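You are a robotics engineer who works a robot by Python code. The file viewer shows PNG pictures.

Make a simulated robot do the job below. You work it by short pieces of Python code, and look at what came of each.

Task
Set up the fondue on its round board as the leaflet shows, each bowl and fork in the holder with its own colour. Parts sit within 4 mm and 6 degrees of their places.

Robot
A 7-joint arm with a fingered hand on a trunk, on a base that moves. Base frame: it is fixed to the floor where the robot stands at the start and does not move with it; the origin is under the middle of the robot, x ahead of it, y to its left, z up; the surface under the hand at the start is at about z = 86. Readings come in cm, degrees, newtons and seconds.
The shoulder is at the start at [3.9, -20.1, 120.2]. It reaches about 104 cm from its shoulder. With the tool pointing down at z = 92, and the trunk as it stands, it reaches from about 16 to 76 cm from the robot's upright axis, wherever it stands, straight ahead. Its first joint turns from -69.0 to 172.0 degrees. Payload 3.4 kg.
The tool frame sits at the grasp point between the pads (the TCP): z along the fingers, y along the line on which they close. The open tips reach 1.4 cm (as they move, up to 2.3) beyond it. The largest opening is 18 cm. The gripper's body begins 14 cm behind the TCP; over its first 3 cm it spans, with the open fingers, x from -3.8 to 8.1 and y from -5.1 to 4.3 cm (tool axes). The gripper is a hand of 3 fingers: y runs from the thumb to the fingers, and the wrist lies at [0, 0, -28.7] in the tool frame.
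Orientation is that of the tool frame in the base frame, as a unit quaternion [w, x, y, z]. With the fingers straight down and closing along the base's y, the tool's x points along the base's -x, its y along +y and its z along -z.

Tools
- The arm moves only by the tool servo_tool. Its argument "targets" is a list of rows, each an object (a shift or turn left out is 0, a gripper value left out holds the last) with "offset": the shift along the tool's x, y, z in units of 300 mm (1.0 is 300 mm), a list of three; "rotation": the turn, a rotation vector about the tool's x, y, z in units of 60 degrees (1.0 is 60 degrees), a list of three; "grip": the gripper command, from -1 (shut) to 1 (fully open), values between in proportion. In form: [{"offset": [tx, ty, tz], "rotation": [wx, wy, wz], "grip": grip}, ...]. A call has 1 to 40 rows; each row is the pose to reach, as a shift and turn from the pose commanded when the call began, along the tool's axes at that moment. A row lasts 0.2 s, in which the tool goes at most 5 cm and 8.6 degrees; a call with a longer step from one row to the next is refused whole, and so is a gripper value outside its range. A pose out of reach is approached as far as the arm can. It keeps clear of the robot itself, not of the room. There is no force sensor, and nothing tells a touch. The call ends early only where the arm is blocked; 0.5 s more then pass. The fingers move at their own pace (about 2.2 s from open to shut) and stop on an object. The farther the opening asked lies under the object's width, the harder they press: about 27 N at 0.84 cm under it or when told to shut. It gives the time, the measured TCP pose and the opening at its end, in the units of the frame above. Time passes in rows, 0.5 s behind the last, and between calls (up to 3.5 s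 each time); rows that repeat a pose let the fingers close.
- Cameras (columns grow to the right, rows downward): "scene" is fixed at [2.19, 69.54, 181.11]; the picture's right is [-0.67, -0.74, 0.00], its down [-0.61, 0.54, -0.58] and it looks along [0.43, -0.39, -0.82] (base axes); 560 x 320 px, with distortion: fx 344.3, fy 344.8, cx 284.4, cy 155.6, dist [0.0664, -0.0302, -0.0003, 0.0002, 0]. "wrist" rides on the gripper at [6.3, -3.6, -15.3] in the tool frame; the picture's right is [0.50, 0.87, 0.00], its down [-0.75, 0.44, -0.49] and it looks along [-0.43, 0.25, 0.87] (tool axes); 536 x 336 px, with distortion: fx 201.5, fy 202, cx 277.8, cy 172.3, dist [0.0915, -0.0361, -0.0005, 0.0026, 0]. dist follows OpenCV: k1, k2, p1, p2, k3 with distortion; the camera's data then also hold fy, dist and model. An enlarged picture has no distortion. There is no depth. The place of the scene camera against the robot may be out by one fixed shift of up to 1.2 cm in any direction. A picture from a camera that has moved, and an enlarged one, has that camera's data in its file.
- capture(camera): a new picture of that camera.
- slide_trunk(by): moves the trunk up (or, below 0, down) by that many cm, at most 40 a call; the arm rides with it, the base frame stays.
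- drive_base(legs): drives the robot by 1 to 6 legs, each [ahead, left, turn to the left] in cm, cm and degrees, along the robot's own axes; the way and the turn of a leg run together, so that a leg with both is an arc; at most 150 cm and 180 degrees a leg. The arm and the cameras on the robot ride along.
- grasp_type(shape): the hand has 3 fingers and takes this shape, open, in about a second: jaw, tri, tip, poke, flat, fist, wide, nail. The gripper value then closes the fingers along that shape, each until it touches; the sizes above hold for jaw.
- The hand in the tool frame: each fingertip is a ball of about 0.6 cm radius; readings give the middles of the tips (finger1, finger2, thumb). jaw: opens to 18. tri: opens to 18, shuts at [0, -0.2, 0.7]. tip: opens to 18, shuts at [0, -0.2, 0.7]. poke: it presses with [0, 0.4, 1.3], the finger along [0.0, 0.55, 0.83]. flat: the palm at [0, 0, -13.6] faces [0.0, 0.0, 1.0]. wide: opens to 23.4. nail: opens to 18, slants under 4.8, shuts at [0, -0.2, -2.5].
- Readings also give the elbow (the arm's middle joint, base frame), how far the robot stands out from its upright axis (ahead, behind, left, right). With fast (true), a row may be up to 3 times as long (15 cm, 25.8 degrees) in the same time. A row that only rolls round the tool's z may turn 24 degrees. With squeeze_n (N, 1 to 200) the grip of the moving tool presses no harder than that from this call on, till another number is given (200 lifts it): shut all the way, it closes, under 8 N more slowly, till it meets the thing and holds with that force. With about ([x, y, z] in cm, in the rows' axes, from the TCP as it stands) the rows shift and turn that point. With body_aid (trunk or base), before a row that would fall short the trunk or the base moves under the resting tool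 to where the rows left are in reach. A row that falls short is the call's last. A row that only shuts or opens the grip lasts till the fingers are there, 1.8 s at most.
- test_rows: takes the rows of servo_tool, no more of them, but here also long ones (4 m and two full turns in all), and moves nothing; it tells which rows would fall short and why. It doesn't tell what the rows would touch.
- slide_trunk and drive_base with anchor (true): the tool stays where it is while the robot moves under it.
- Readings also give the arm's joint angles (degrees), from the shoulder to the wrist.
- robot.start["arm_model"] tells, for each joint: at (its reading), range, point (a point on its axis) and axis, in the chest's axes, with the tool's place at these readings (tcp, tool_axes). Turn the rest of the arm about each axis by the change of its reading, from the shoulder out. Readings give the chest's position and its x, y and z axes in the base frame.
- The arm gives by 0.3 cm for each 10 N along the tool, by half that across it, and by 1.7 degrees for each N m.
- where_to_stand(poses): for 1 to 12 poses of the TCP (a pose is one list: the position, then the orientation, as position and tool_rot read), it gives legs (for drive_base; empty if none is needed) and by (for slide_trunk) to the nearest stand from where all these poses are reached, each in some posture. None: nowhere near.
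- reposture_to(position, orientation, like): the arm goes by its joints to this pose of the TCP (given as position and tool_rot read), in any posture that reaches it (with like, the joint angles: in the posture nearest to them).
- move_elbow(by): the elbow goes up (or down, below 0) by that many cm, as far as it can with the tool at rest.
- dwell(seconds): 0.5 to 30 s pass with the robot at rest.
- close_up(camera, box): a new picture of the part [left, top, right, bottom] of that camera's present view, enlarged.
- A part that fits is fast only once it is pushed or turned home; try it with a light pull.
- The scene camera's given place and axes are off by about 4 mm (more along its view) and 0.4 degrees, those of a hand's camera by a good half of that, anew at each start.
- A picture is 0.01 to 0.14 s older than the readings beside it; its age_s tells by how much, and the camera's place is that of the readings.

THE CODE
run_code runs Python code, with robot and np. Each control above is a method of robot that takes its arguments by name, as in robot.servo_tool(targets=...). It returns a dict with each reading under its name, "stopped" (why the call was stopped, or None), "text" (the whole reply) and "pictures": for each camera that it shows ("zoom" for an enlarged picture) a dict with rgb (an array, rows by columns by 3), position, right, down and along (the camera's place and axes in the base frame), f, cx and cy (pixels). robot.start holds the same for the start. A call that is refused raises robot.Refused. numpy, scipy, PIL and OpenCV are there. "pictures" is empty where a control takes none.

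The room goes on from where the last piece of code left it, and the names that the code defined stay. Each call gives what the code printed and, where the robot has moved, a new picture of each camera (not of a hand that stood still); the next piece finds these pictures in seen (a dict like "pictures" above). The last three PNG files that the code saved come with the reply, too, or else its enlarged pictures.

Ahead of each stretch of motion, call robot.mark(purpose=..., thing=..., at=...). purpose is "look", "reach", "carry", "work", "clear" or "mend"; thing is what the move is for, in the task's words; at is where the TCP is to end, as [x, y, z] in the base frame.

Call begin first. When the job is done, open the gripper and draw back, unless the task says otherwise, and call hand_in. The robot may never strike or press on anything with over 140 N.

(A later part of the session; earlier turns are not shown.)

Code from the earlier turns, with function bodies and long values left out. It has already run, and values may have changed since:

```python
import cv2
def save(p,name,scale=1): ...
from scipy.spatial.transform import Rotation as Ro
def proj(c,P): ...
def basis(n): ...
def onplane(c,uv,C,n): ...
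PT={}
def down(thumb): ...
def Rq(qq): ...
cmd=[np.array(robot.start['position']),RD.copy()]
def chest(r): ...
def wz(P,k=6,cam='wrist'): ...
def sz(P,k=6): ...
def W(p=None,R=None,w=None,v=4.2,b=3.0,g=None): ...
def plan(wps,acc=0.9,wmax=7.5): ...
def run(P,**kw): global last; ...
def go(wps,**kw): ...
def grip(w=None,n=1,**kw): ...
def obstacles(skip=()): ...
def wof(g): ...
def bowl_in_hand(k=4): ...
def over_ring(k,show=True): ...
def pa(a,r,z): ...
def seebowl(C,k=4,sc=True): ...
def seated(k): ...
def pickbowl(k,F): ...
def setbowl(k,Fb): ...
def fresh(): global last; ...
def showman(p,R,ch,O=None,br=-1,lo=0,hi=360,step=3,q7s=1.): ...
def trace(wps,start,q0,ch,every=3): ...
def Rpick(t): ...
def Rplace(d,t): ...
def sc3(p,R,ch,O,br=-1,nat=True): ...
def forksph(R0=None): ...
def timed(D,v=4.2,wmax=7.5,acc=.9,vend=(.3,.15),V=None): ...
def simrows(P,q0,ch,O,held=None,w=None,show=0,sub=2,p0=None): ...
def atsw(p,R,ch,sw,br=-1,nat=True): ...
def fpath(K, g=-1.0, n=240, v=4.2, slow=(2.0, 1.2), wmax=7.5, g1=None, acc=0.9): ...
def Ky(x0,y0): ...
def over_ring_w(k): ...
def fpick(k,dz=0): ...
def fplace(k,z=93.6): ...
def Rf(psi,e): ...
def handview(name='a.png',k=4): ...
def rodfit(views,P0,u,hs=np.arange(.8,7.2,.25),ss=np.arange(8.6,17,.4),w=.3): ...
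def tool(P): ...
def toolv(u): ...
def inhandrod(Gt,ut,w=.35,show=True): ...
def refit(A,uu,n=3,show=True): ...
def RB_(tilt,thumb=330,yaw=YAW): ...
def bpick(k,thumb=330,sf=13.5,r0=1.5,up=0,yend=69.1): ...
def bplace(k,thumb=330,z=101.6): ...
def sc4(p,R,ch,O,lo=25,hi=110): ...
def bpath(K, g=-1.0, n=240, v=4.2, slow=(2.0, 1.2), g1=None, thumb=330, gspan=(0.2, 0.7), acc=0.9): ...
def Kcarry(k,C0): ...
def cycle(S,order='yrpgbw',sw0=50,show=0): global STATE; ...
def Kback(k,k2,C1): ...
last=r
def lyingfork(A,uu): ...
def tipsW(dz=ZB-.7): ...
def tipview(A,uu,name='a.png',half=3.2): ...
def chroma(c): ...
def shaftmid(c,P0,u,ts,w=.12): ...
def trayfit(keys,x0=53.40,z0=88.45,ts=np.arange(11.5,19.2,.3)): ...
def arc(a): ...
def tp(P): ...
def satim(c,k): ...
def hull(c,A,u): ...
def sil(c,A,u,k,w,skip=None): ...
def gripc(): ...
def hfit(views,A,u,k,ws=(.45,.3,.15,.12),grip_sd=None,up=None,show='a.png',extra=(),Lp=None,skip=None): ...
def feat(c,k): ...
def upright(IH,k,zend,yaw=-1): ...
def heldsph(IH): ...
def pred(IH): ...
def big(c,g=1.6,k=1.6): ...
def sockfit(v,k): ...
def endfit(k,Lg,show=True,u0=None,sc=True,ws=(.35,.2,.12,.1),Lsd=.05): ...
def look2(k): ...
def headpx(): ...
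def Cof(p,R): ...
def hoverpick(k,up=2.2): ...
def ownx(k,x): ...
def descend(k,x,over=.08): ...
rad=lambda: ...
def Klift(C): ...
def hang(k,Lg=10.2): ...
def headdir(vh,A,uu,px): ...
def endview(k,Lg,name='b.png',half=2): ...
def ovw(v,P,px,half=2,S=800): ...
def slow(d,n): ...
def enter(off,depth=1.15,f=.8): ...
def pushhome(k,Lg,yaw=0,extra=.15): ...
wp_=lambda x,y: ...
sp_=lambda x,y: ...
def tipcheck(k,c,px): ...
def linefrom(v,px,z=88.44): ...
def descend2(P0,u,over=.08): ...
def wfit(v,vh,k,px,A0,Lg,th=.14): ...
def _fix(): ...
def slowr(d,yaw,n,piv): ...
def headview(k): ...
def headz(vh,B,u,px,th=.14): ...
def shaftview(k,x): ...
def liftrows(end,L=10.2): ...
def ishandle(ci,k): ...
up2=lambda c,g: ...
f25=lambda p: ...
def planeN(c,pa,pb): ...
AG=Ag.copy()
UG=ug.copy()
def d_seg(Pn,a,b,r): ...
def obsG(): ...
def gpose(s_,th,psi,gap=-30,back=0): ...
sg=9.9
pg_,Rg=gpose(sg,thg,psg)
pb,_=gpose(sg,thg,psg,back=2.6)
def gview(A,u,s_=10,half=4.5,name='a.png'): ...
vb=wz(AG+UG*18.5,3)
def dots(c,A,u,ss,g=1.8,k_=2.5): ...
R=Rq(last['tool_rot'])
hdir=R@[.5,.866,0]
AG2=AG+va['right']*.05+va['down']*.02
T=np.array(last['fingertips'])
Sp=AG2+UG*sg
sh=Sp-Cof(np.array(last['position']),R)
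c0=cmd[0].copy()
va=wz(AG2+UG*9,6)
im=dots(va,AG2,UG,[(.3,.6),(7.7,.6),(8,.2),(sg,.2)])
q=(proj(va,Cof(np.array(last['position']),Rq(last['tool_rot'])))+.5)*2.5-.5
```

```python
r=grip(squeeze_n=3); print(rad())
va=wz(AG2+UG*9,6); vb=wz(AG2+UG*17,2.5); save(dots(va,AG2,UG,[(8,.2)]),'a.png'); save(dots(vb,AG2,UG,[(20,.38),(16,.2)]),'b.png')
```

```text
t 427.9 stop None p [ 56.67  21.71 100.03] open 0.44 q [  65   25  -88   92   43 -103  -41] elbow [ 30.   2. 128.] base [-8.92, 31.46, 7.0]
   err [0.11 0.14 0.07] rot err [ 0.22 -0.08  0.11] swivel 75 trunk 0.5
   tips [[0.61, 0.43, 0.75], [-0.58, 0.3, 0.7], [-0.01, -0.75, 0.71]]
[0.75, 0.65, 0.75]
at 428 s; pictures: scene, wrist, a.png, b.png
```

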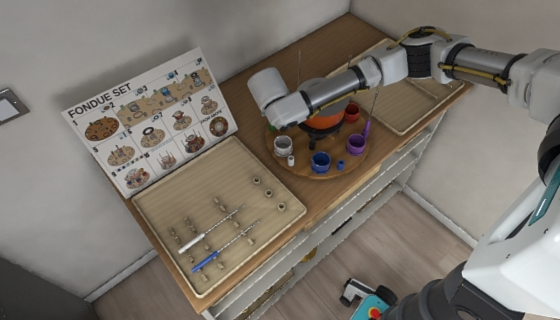

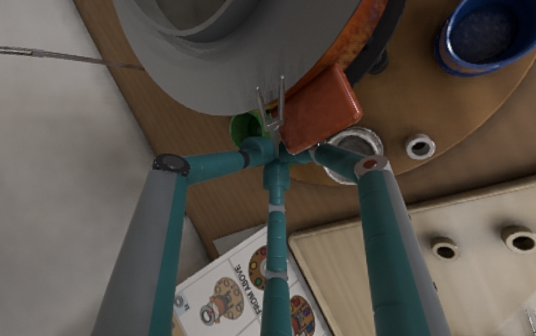

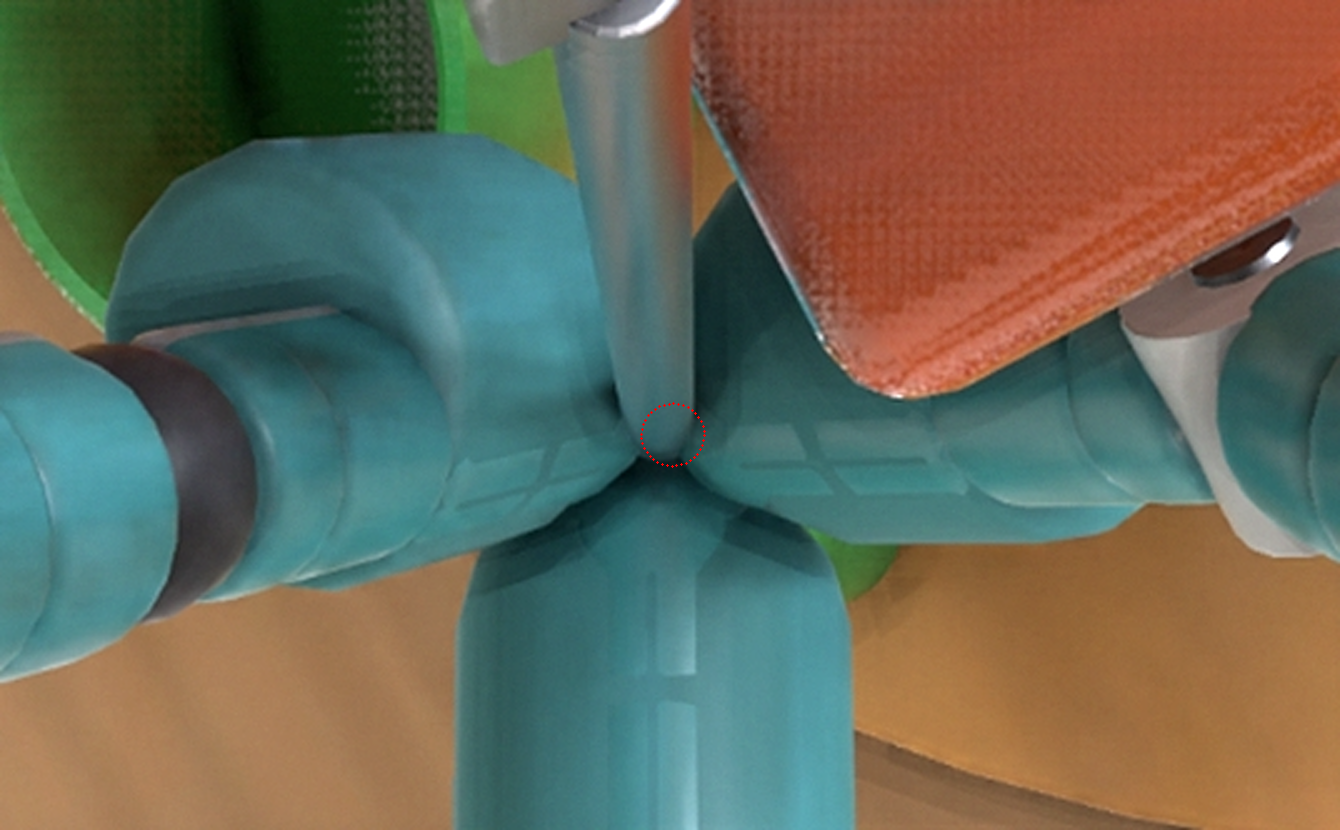

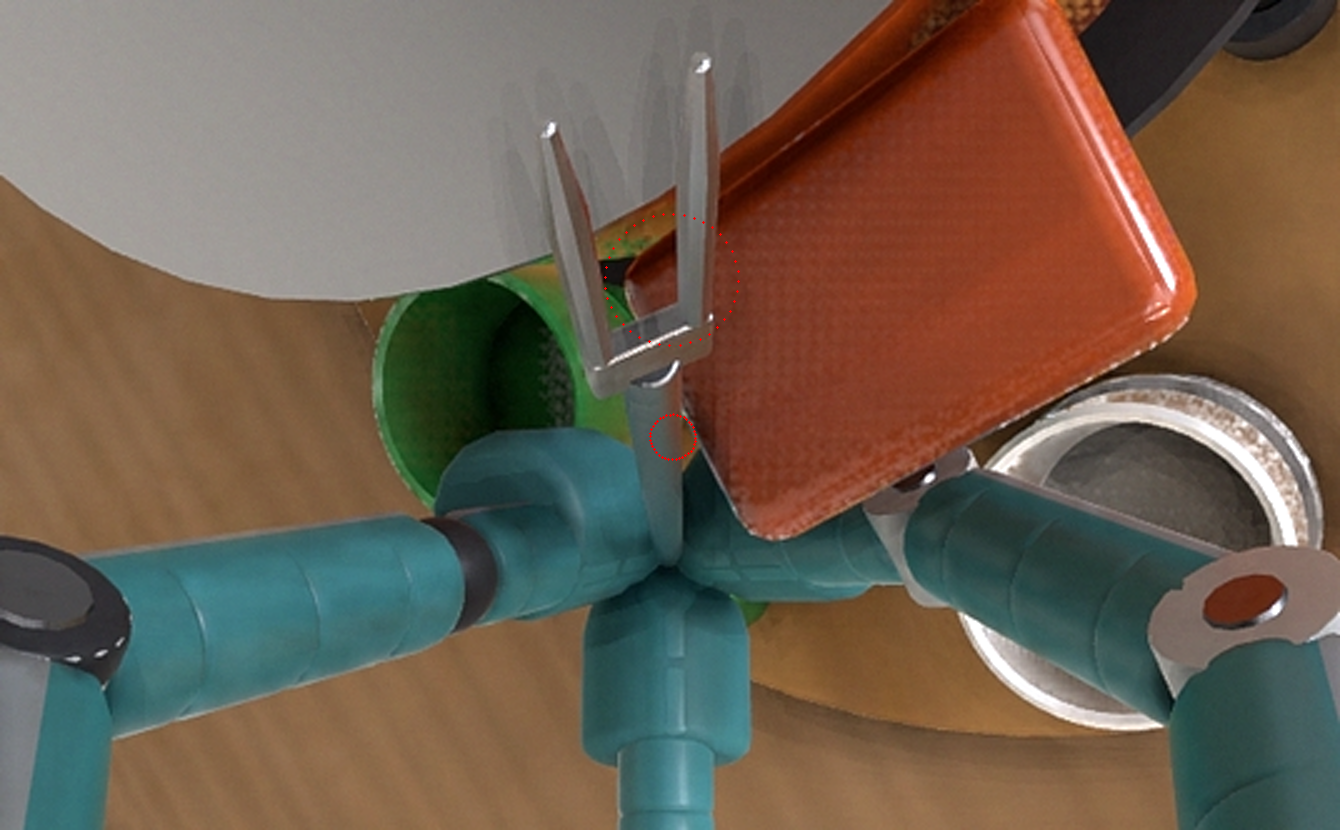

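```python
c0=cmd[0].copy(); R0=cmd[1].copy(); R1=down(305); rv_=Ro.from_matrix(R1@R0.T).as_rotvec(); Rt=lambda t:Ro.from_rotvec(rv_*t).as_matrix()@R0; print(np.degrees(rv_))
pe=np.r_[PT['gS'][:2],103.6]
wp=[W(c0+[.9,.8,1.0],Rt(.06),v=.9,b=.6),W(c0+[3.0,1.9,3.0],Rt(.42),v=1.8,b=1.5),W(pe,R1,v=1.8)]
P=plan(wp,acc=.5); O2=obstacles()
IH1=dict(A=tool(AG2),u=toolv(UG)); IH2=dict(A=np.array([0,0,10.25]),u=np.array([0,0,-1.]))
_=simrows(P,last['joint angles'],chest(last),O2,None,.4,show=1)
for ih in (IH1,IH2): _=simrows(P,last['joint angles'],chest(last),O2,heldsph(ih),.4)
print(tp(P))
```

```text
[24.11 19.62  9.88]
    0 [ 57.  22. 100.] z [ 0.3 -0.4 -0.9] x [-0.9 -0.4 -0.1] [  65   25  -87   91   44 -102  -42] sw 75 E [ 30.   2. 128.] handles/mid 1.0, pot/pad 1.8 
    1 [ 57.  22. 101.] z [ 0.3 -0.4 -0.9] x [-0.9 -0.4 -0.1] [  66   24  -86   90   45 -102  -44] sw 75 E [ 30.   3. 129.] handles/mid 1.0, pot/pad 2.5 
    2 [ 58.  23. 101.] z [ 0.3 -0.4 -0.9] x [-0.9 -0.5 -0.1] [  67   24  -85   89   47 -101  -45] sw 74 E [ 31.   3. 129.] handles/mid 0.9, pot/pad 2.9 
    3 [ 58.  23. 102.] z [ 0.2 -0.3 -0.9] x [-0.9 -0.5 -0.1] [  67   25  -84   88   49 -100  -48] sw 74 E [ 31.   2. 129.] handles/mid 1.1, pot/pad 3.4 
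    4 [ 59.  23. 102.] z [ 0.2 -0.3 -0.9] x [-0.9 -0.5 -0. ] [ 68  25 -82  87  52 -99 -51] sw 73 E [ 31.   2. 130.] handles/mid 1.6, pot/pad 3.9 
    5 [ 59.  23. 103.] z [ 0.2 -0.3 -0.9] x [-0.9 -0.5 -0. ] [ 68  25 -81  85  54 -98 -54] sw 73 E [ 31.   2. 130.] handles/mid 2.0, pot/pad 4.3 
    6 [ 60.  23. 103.] z [ 0.2 -0.2 -1. ] x [-0.9 -0.5 -0. ] [ 69  25 -79  84  57 -96 -57] sw 72 E [ 31.   2. 131.] handles/mid 2.4, pot/pad 4.5 
    7 [ 60.  23. 103.] z [ 0.1 -0.2 -1. ] x [-0.9 -0.5 -0. ] [ 69  26 -78  82  59 -95 -60] sw 72 E [ 31.   2. 131.] handles/mid 2.8, pot/mid 4.4 
    8 [ 61.  23. 103.] z [ 0.1 -0.1 -1. ] x [-0.8 -0.5 -0. ] [ 69  26 -77  80  62 -94 -64] sw 71 E [ 31.   2. 131.] handles/mid 3.3, pot/mid 4.2 
    9 [ 61.  23. 103.] z [ 0.1 -0.1 -1. ] x [-0.8 -0.5 -0. ] [ 70  26 -75  77  64 -93 -67] sw 71 E [ 31.   2. 131.] handles/mid 3.8, pot/mid 4.1 
    10 [ 62.  22. 103.] z [ 0.  -0.1 -1. ] x [-0.8 -0.6 -0. ] [ 70  26 -74  74  67 -92 -71] sw 71 E [ 31.   2. 132.] pot/mid 4.1, handles/mid 4.4 
    11 [ 62.  22. 104.] z [ 0. -0. -1.] x [-0.8 -0.6 -0. ] [ 71  25 -73  71  69 -92 -74] sw 70 E [ 31.   2. 132.] pot/mid 4.2, handles/mid 4.9 
    12 [ 63.  22. 104.] z [ 0. -0. -1.] x [-0.8 -0.6 -0. ] [ 71  25 -73  69  70 -92 -76] sw 70 E [ 32.   2. 132.] pot/mid 4.2, handles/mid 5.2 
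    13 [ 63.  22. 104.] z [ 0. -0. -1.] x [-0.8 -0.6  0. ] [ 71  25 -73  68  71 -92 -77] sw 70 E [ 32.   2. 132.] pot/mid 4.2, handles/mid 5.4 
14 rows; handles/mid@2 0.9, pot/pad@0 1.8, stand/pad@0 3.3, collar/mid@0 5.4, wbowl/pad@0 6.1, gS/pad@0 8.0 | fails 0 margin 13 body 26 maxstep 4 q [ 71  25 -73  68  71 -92 -77] sw 70
14 rows; handles/held@0 0.2, gS/held@0 0.4, pot/held@0 1.3, gbowl/held@0 3.1, stand/pad@0 3.3, board/held@0 3.4 | fails 0 margin 13 body 26 maxstep 4 q [ 71  25 -73  68  71 -92 -77] sw 70
14 rows; handles/mid@2 0.9, gbowl/held@1 1.3, pot/pad@0 1.8, gS/held@7 1.8, stand/held@0 2.3, board/held@0 3.1 | fails 0 margin 13 body 26 maxstep 4 q [ 71  25 -73  68  71 -92 -77] sw 70
every row is in reach
at 428 s; pictures: scene, wrist
```

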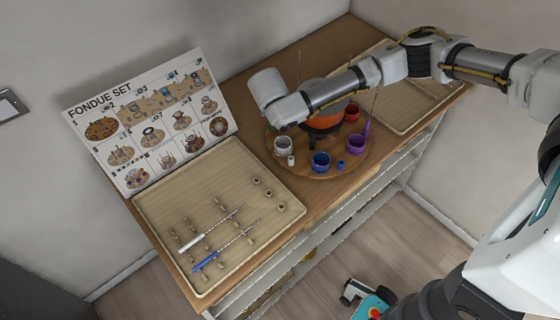

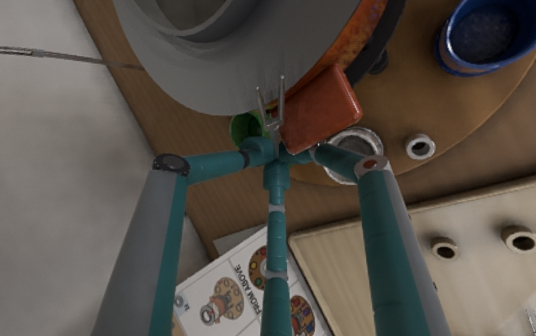

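```python
robot.mark(purpose='mend',thing='green fork',at=[float(a) for a in pe])
run(P); print(rad())
s=sz([62.7,21.9,100],4); save(big(s,1.6,2),'c.png')
```

```text
t 431.1 stop None p [ 62.86  22.11 103.55] open 0.4 q [ 71  25 -72  70  70 -92 -77] elbow [ 31.   2. 132.] base [-8.92, 31.46, 7.0]
   err [ 0.14  0.22 -0.05] rot err [-0.04 -0.25  0.28] swivel 69 trunk 0.5
[0.75, 0.47, 0.75]
at 431 s; pictures: scene, wrist, c.png
```

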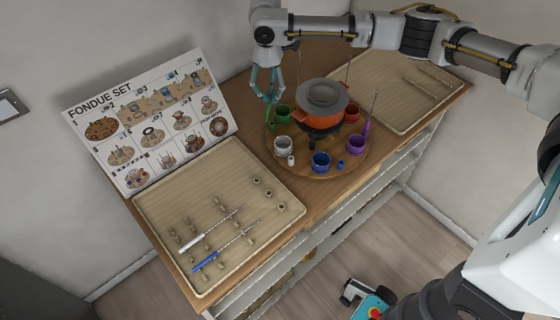

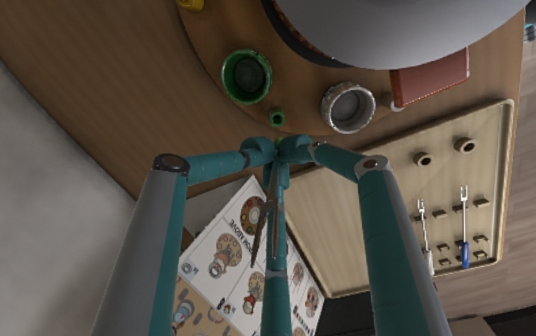

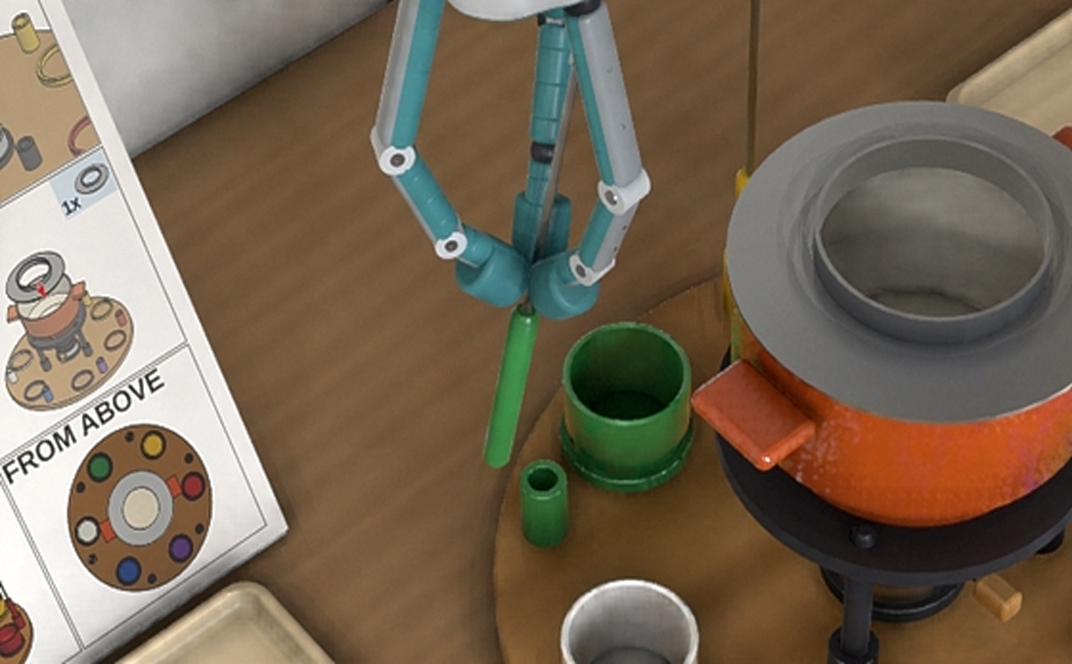

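```python
Gc=gripc(); gd=Rq(last['tool_rot'])@[.866,-.5,0]; u0=np.array([0,0,1.])+gd*.2; u0/=np.linalg.norm(u0); Ai0=Gc-u0*9.9
v=wz(Ai0+u0*3,6); s=sz(Ai0+u0*5,6); vh=wz(Ai0+u0*19.8,3.5)
A,uu=hfit([v,s],Ai0,u0,'g',ws=(.6,.45,.3,.15,.12),grip_sd=.1)
save(cv2.resize(np.clip(vh['rgb']*2.,0,255).astype(np.uint8),None,fx=2,fy=2,interpolation=cv2.INTER_CUBIC),'b.png'); print('tool',tool(A),toolv(uu)); save(up2(v,2.2),'c.png')
```

```text
end [63.4  23.97 93.49] tilt deg [ -4.08 -12.3 ] pts [17, 133] med 0.021 grip at 9.94 off [0.07 0.08 0.02]
tool [-1.48  1.23 10.06] [ 0.18 -0.14 -0.97]
at 431 s; pictures: a.png, b.png, c.png
```

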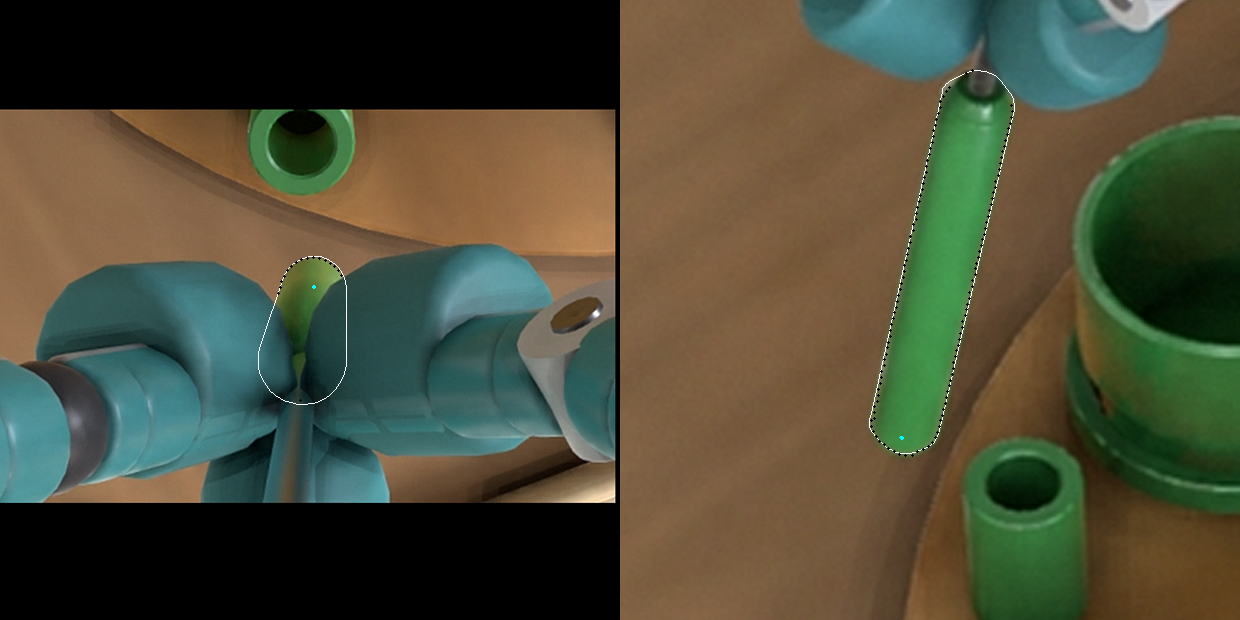

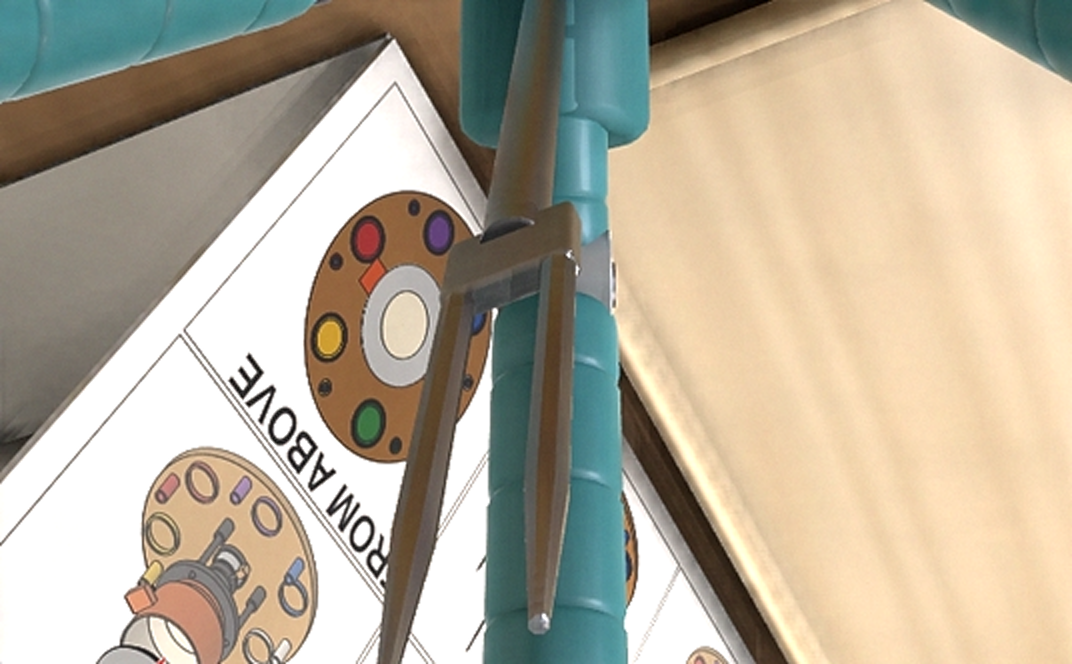

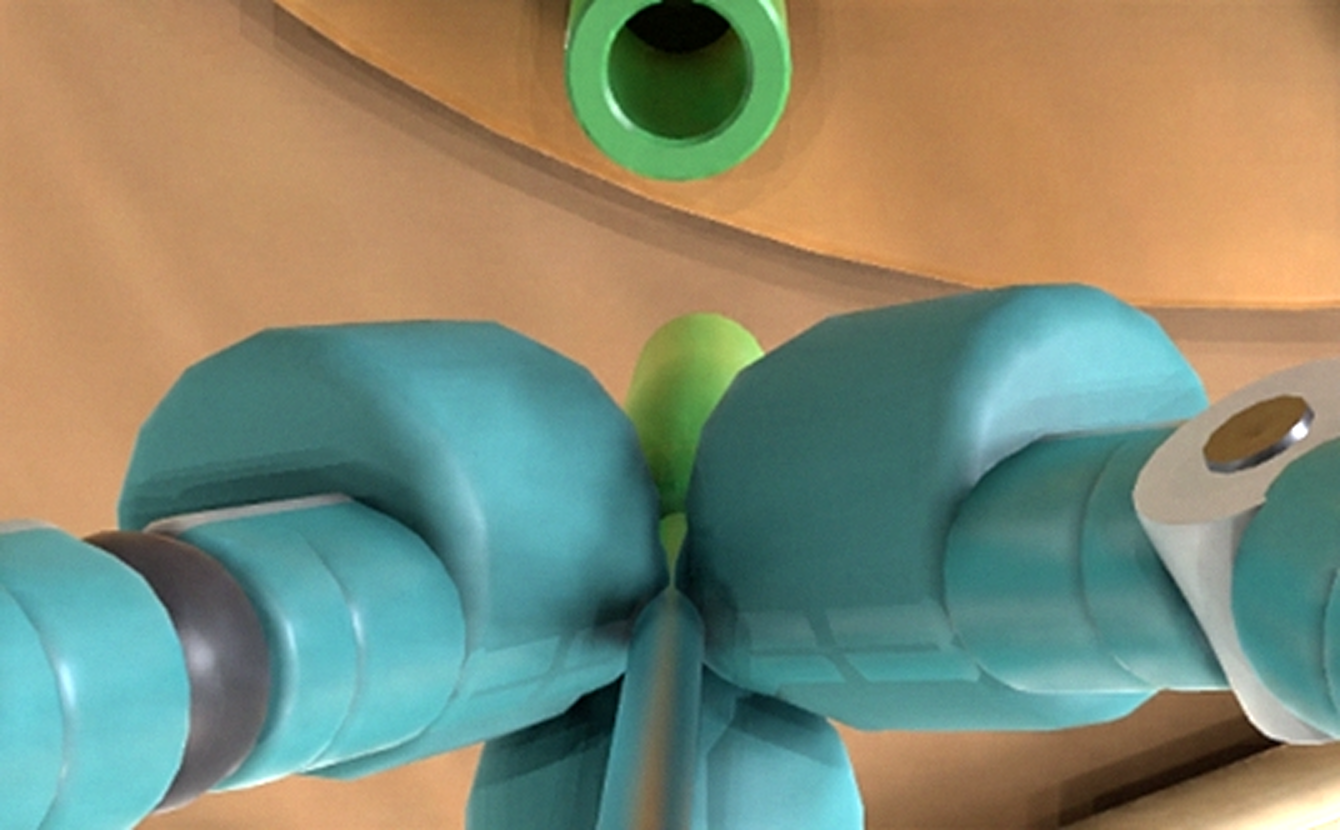

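```python
hp=[[447,292],[580,248]]
A,uu,Lg=wfit(v,vh,'g',hp,A,9.95); e=headdir(vh,A,uu,hp); print(A,uu)
IH=dict(A=tool(A),u=toolv(uu),e=toolv(e))
ph,Rh=upright(IH,'g',92.1,yaw=-1); print(ph,Rh[:,2],np.degrees(Ro.from_matrix(Rh@cmd[1].T).as_rotvec()))
```

```text
end [63.43 23.99 93.49] tilt deg [ -3.84 -11.91] pts [17] med 0.002 grip at 9.95 off [ 0. -0. -0.]
  head edge at s=19.68 width 1.06 side 0.12
end [63.48 24.08 93.19] tilt deg [ -3.97 -12.08] pts [16] med 0.001 grip at 10.27 off [ 0. -0. -0.]
  head edge at s=20.07 width 1.05 side 0.12
Lg 10.19 [-1.59  1.28 10.29] [ 0.18 -0.14 -0.98]
head width 0.80 prongs -4.5 centre-axis [-0.15 -0.05 -0.02]
[63.47 24.06 93.26] [-0.07 -0.21  0.98]
[ 62.83  22.16 102.59] [-0.05 -0.21 -0.98] [-12.31   3.44   3.47]
at 431 s; pictures: a.png
```

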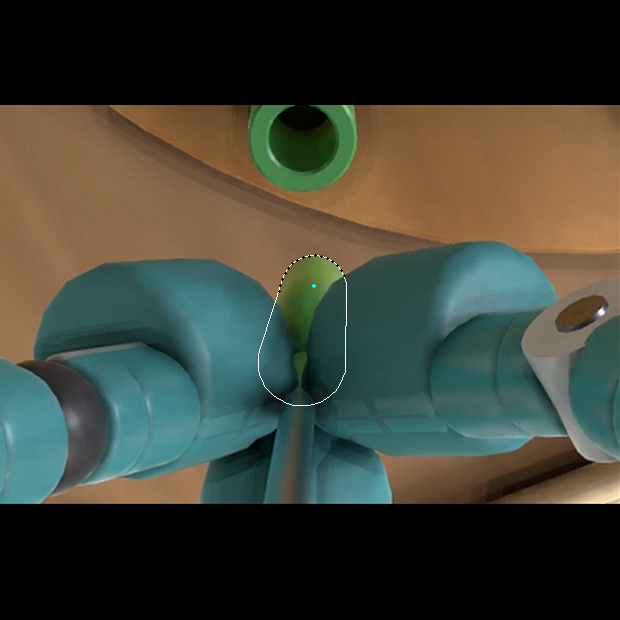

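```python
Lg=10.0; A=gripc()-uu*Lg; IH=dict(A=tool(A),u=toolv(uu),e=toolv(e))
ph,Rh=upright(IH,'g',92.0,yaw=-1); rv_=Ro.from_matrix(Rh@cmd[1].T).as_rotvec()*[.85,.85,1]; Rh=Ro.from_rotvec(rv_).as_matrix()@cmd[1]; ph=np.r_[PT['gS'][:2],92.0]-Rh@IH['A']
P=plan([W(ph,Rh,v=1.6)],acc=.45); qd,res,inf=simrows(P,last['joint angles'],chest(last),obstacles(),heldsph(IH),.3); t=tp(P); print(t); assert 'every row' in t and min(a[0] for a in res.values())>.5
robot.mark(purpose='mend',thing='green fork',at=[float(a) for a in ph-[0,0,3.8]])
run(P); print(rad()); v,s,Sc,Ai=endview('g',Lg)
```

```text
7 rows; gS/held@6 0.7, gbowl/held@6 2.7, board/held@6 3.7, pot/mid@0 4.2, handles/mid@6 5.2, table/held@6 5.4 | fails 0 margin 19 body 26 maxstep 2 q [ 73  17 -78  58  67 -96 -82] sw 71
every row is in reach
t 432.9 stop None p [ 62.77  21.96 102.3 ] open 0.46 q [ 73  18 -78  60  67 -97 -80] elbow [ 33.   7. 132.] base [-8.92, 31.46, 7.0]
   err [0.03 0.13 0.  ] rot err [ 0.1  -0.16  0.11] swivel 71 trunk 0.5
[0.69, 0.54, 0.75]
wloc ['wS'] shift(base) [-0.07 -0.22 -0.07] turn [-0.04  0.    0.02] res 0.003
socket outer [ 0.07  0.03 -0.06] 54 0.035  inner [ 0.05 -0.01  0.  ] 66 0.024
height over the rim 0.62
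at 433 s; pictures: scene, wrist, b.png
```

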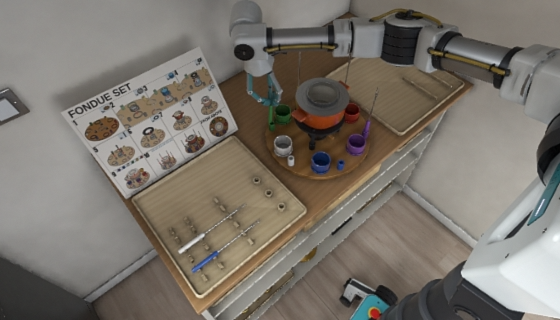

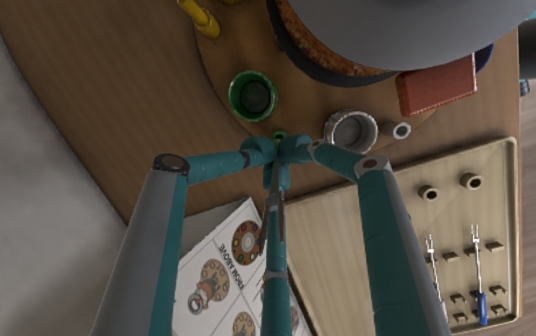

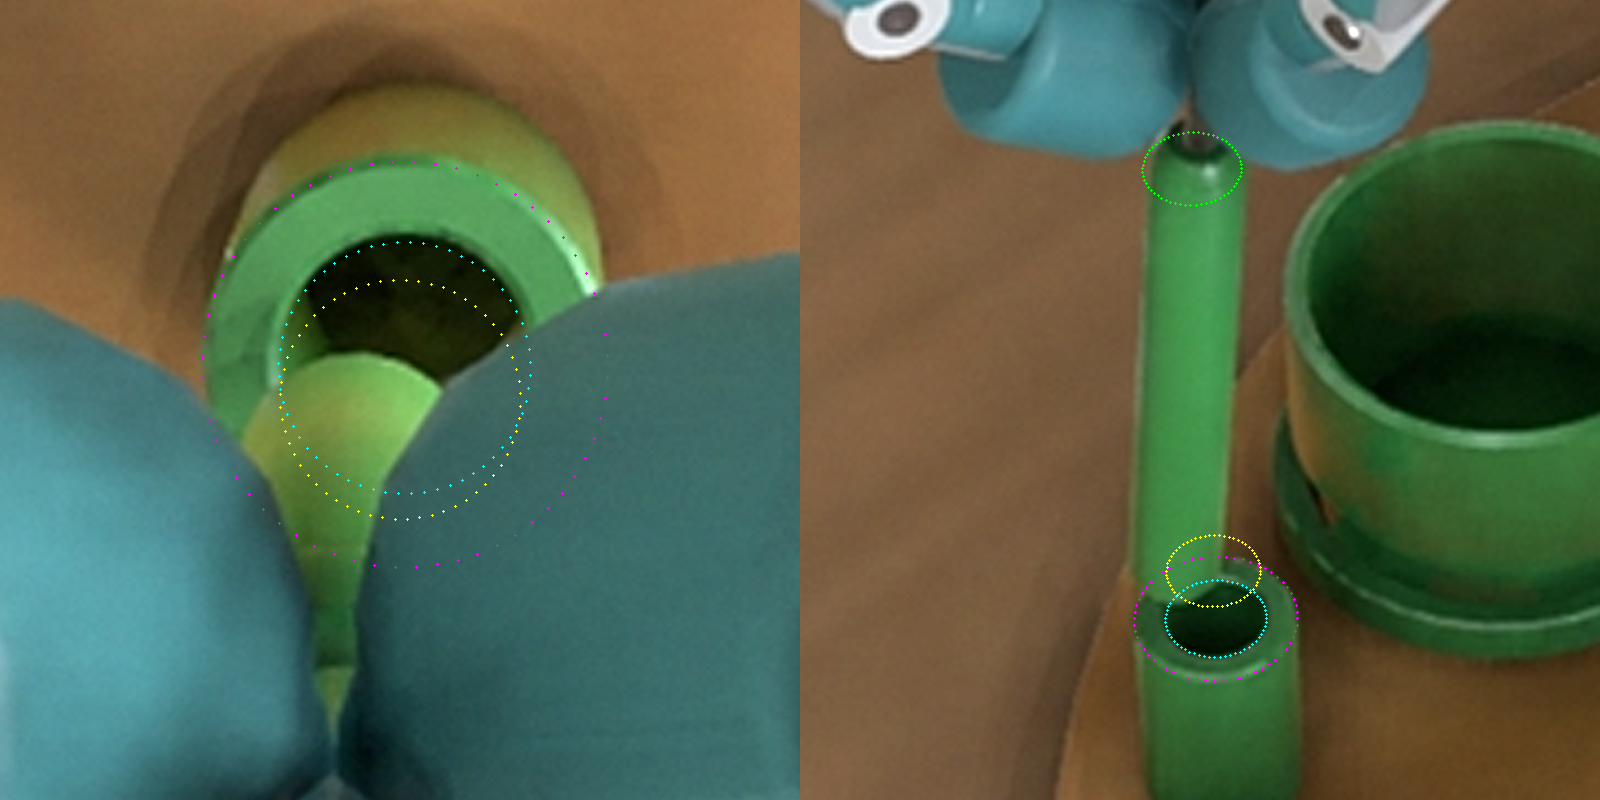

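```python
off=ovw(v,Ai+[0,0,.3],[354,471]); print(off)
slow([-off[0],-off[1],-.32],4); print(rad()); v,s,Sc,Ai=endview('g',Lg)
```

```text
[0.35 0.25 0.  ]
t 435.1 stop None p [ 62.22  21.65 101.89] open 0.46 q [ 73  18 -79  62  68 -96 -80] elbow [ 33.   7. 133.] base [-8.92, 31.46, 7.0]
   err [-0.18  0.07 -0.09] rot err [ 0.06 -0.06  0.1 ] swivel 73 trunk 0.5
[0.69, 0.54, 0.75]
wloc ['wS'] shift(base) [-0.17 -0.13  0.02] turn [-0.04 -0.04  0.01] res 0.003
socket outer [ 0.03 -0.02 -0.06] 52 0.039  inner [-0.03  0.01  0.  ] 52 0.038
height over the rim 0.30
at 435 s; pictures: scene, wrist, b.png
```

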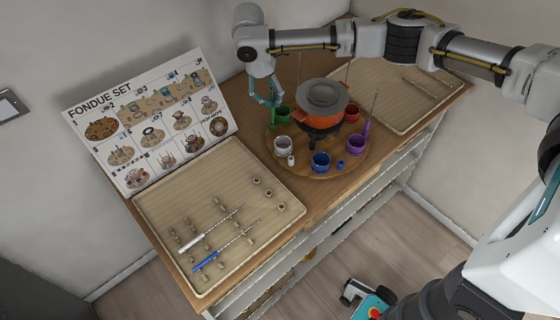

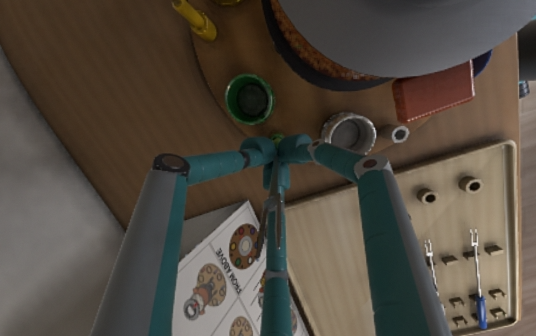

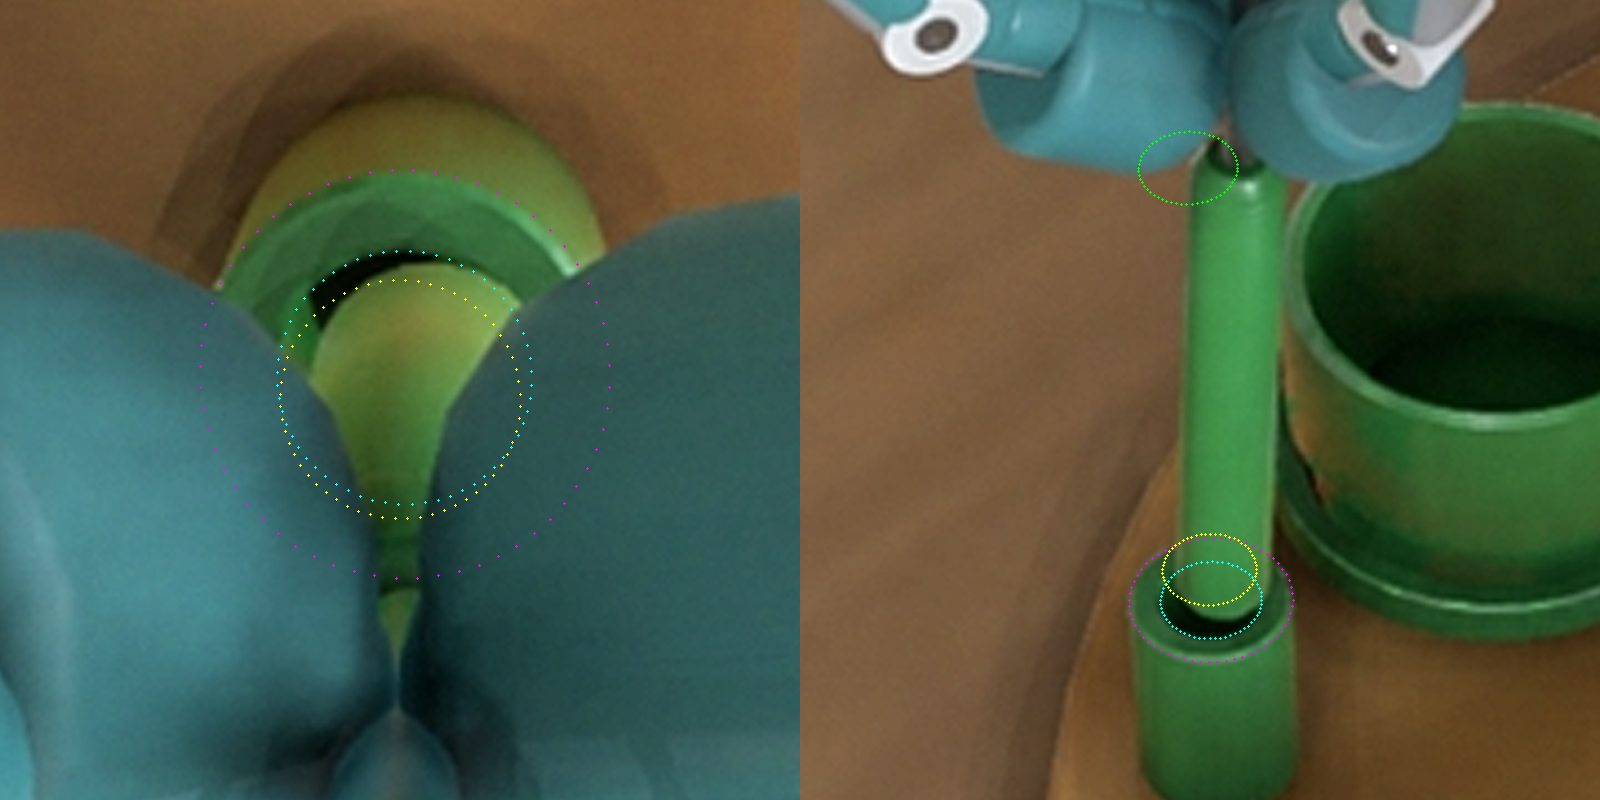

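```python
off=ovw(v,Ai+[0,0,.3],[428,386]); print(off)
c0=cmd[0].copy(); d=np.array([-off[0],-off[1],0])*.9
run([(c0+d*a+[0,0,-b],cmd[1].copy(),-1.) for a,b in((.5,.01),(1,.05),(1,.2),(1,.45),(1.1,.8),(1.3,1.2))]); print(rad())
v=wz(PT['gS']+[0,0,.5],6); s=sz(PT['gS']+[0,0,4],6); save(np.hstack([big(v,2),big(s,1.6)]),'a.png')
```

```text
[-0.16 -0.02  0.  ]
t 436.6 stop None p [ 62.57  21.79 100.7 ] open 0.46 q [ 72  18 -79  60  67 -95 -80] elbow [ 33.   8. 132.] base [-8.92, 31.46, 7.0]
   err [-0.01  0.19 -0.08] rot err [ 0.17 -0.03 -0.01] swivel 73 trunk 0.5
[0.69, 0.54, 0.75]
at 437 s; pictures: scene, wrist, a.png
```

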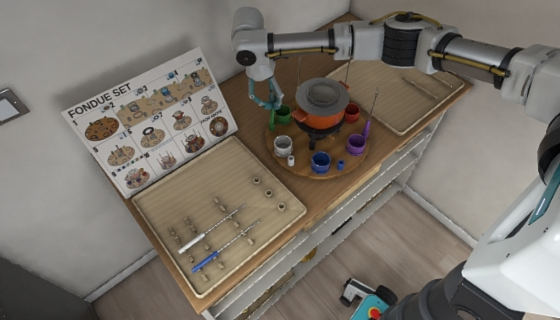

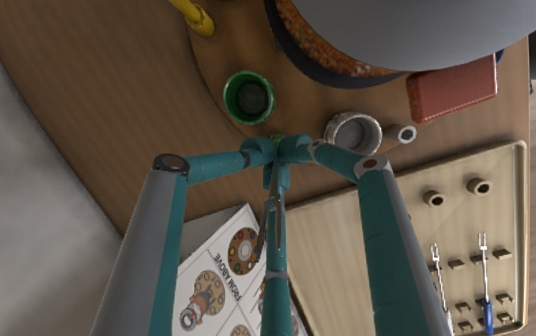

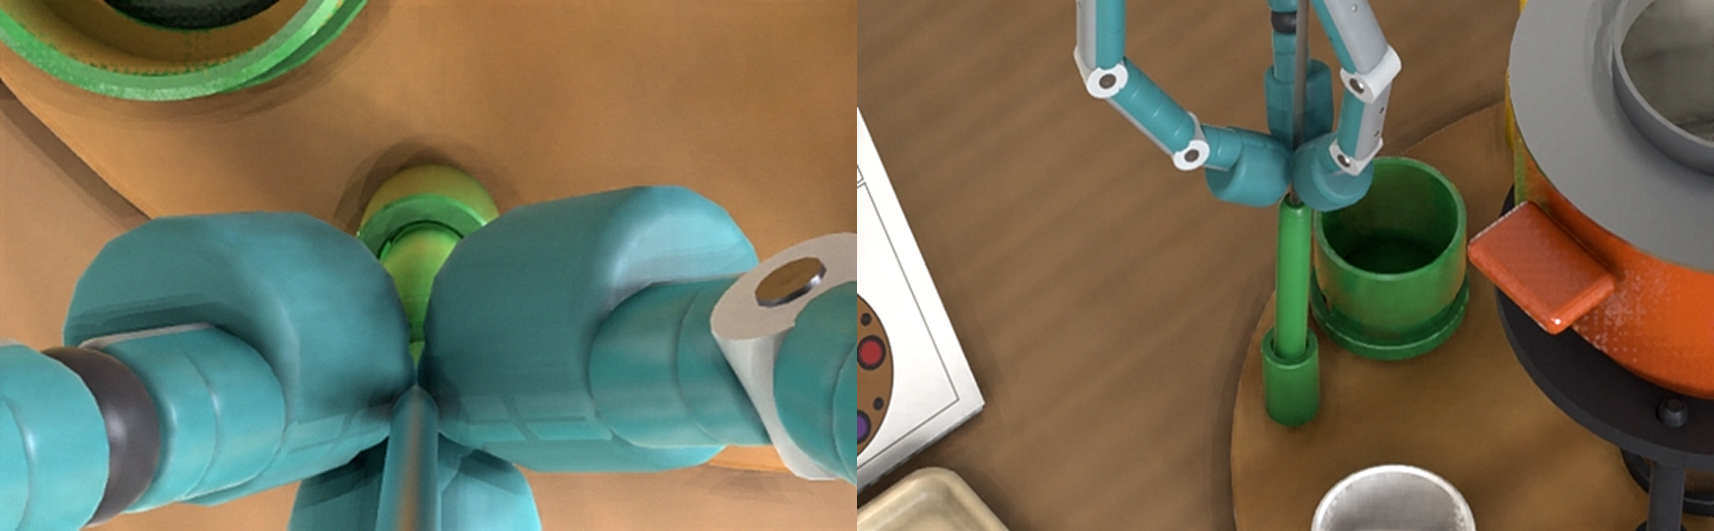

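```python
Gc=gripc(); B=np.r_[PT['gS'][:2],Gc[2]-Lg]; ub=(Gc-B)/np.linalg.norm(Gc-B); print(Gc,ub); vh=wz(B+ub*21.3,3); save(up2(vh,2),'b.png')
```

```text
[ 62.53  21.6  100.38] [-0.02 -0.03  1.  ]
at 437 s; pictures: b.png
```

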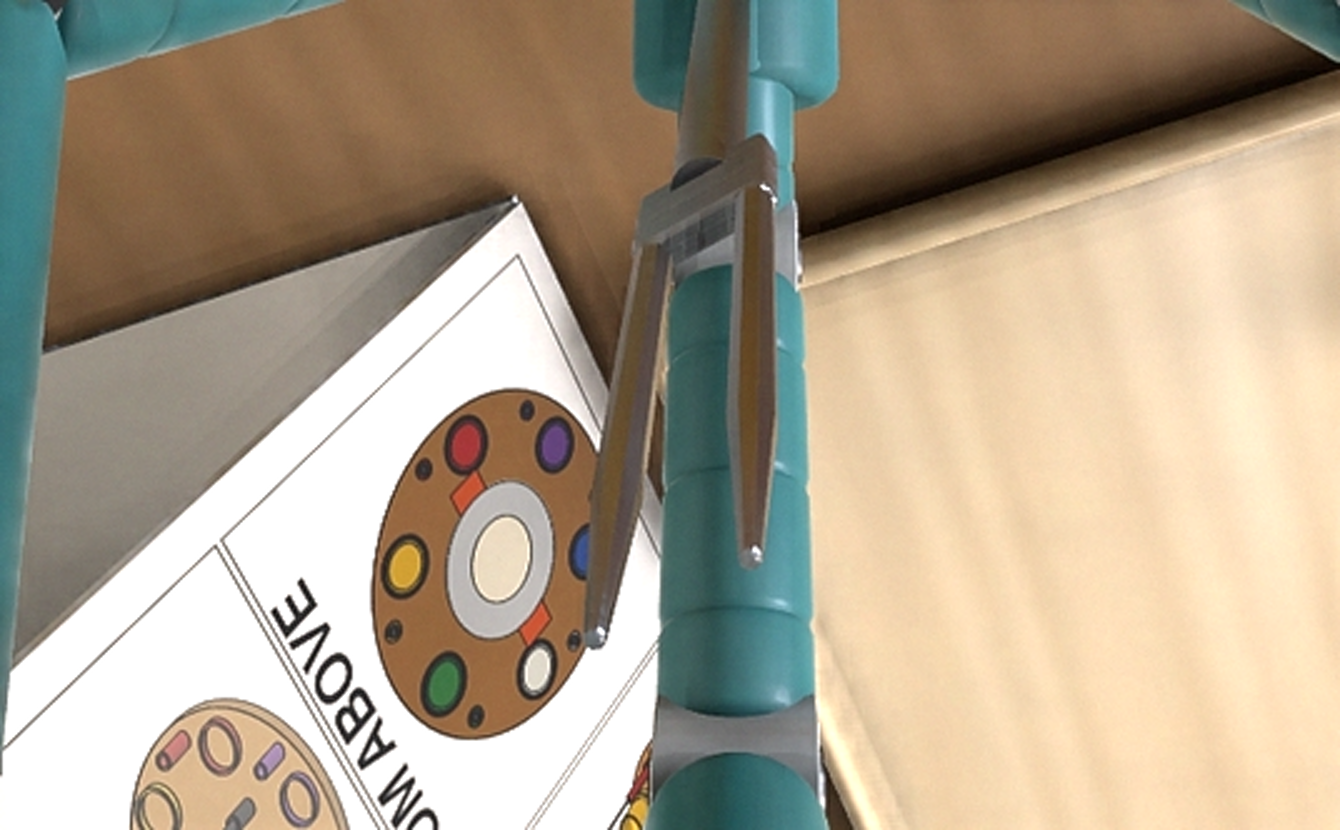

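```python
T=onplane(vh,f25([[596,639],[752,558]]),B+ub*22.8,ub); e=T[0]-T[1]; yw=np.degrees(np.arctan2(e[1],e[0])); print('prongs',yw,'spread',np.linalg.norm(e),T.mean(0)-B-ub*22.8)
yaw=float(np.clip(-1-yw,-8,8)) if abs(-1-yw)>1.5 else 0.
robot.mark(purpose='work',thing='green fork',at=[62.7,22.0,98.4])
pushhome('g',Lg,yaw=yaw); print(rad())
Gc=gripc(); B=np.r_[PT['gS'][:2],88.2]; ub=(Gc-B)/np.linalg.norm(Gc-B); print(Gc,ub); vh=wz(B+ub*21.3,3); save(up2(vh,2),'b.png')
s=sz(PT['gS']+[0,0,3],6); save(dots(s,B,np.array([0,0,1.]),[(3.1,.65),(7.7,.6),(8,.2)],1.6),'c.png')
```

```text
prongs 10.745609032392814 spread 0.6157835779495648 [-0.22 -0.25 -0.01]
wloc [] shift(base) [0. 0. 0.] turn [0. 0. 0.] res 0.000
push [ 0.19  0.3  -2.33]
t 438.5 stop None p [62.89 22.17 98.44] open 0.46 q [ 71  14 -79  51  67 -93 -76] elbow [ 32.   9. 131.] base [-8.92, 31.46, 7.0]
   err [ 0.09  0.28 -0.01] rot err [0.   0.24 0.14] swivel 70 trunk 0.5
[0.69, 0.54, 0.75]
[62.82 21.98 98.12] [0.01 0.01 1.  ]
at 438 s; pictures: scene, wrist, a.png, b.png, c.png
```

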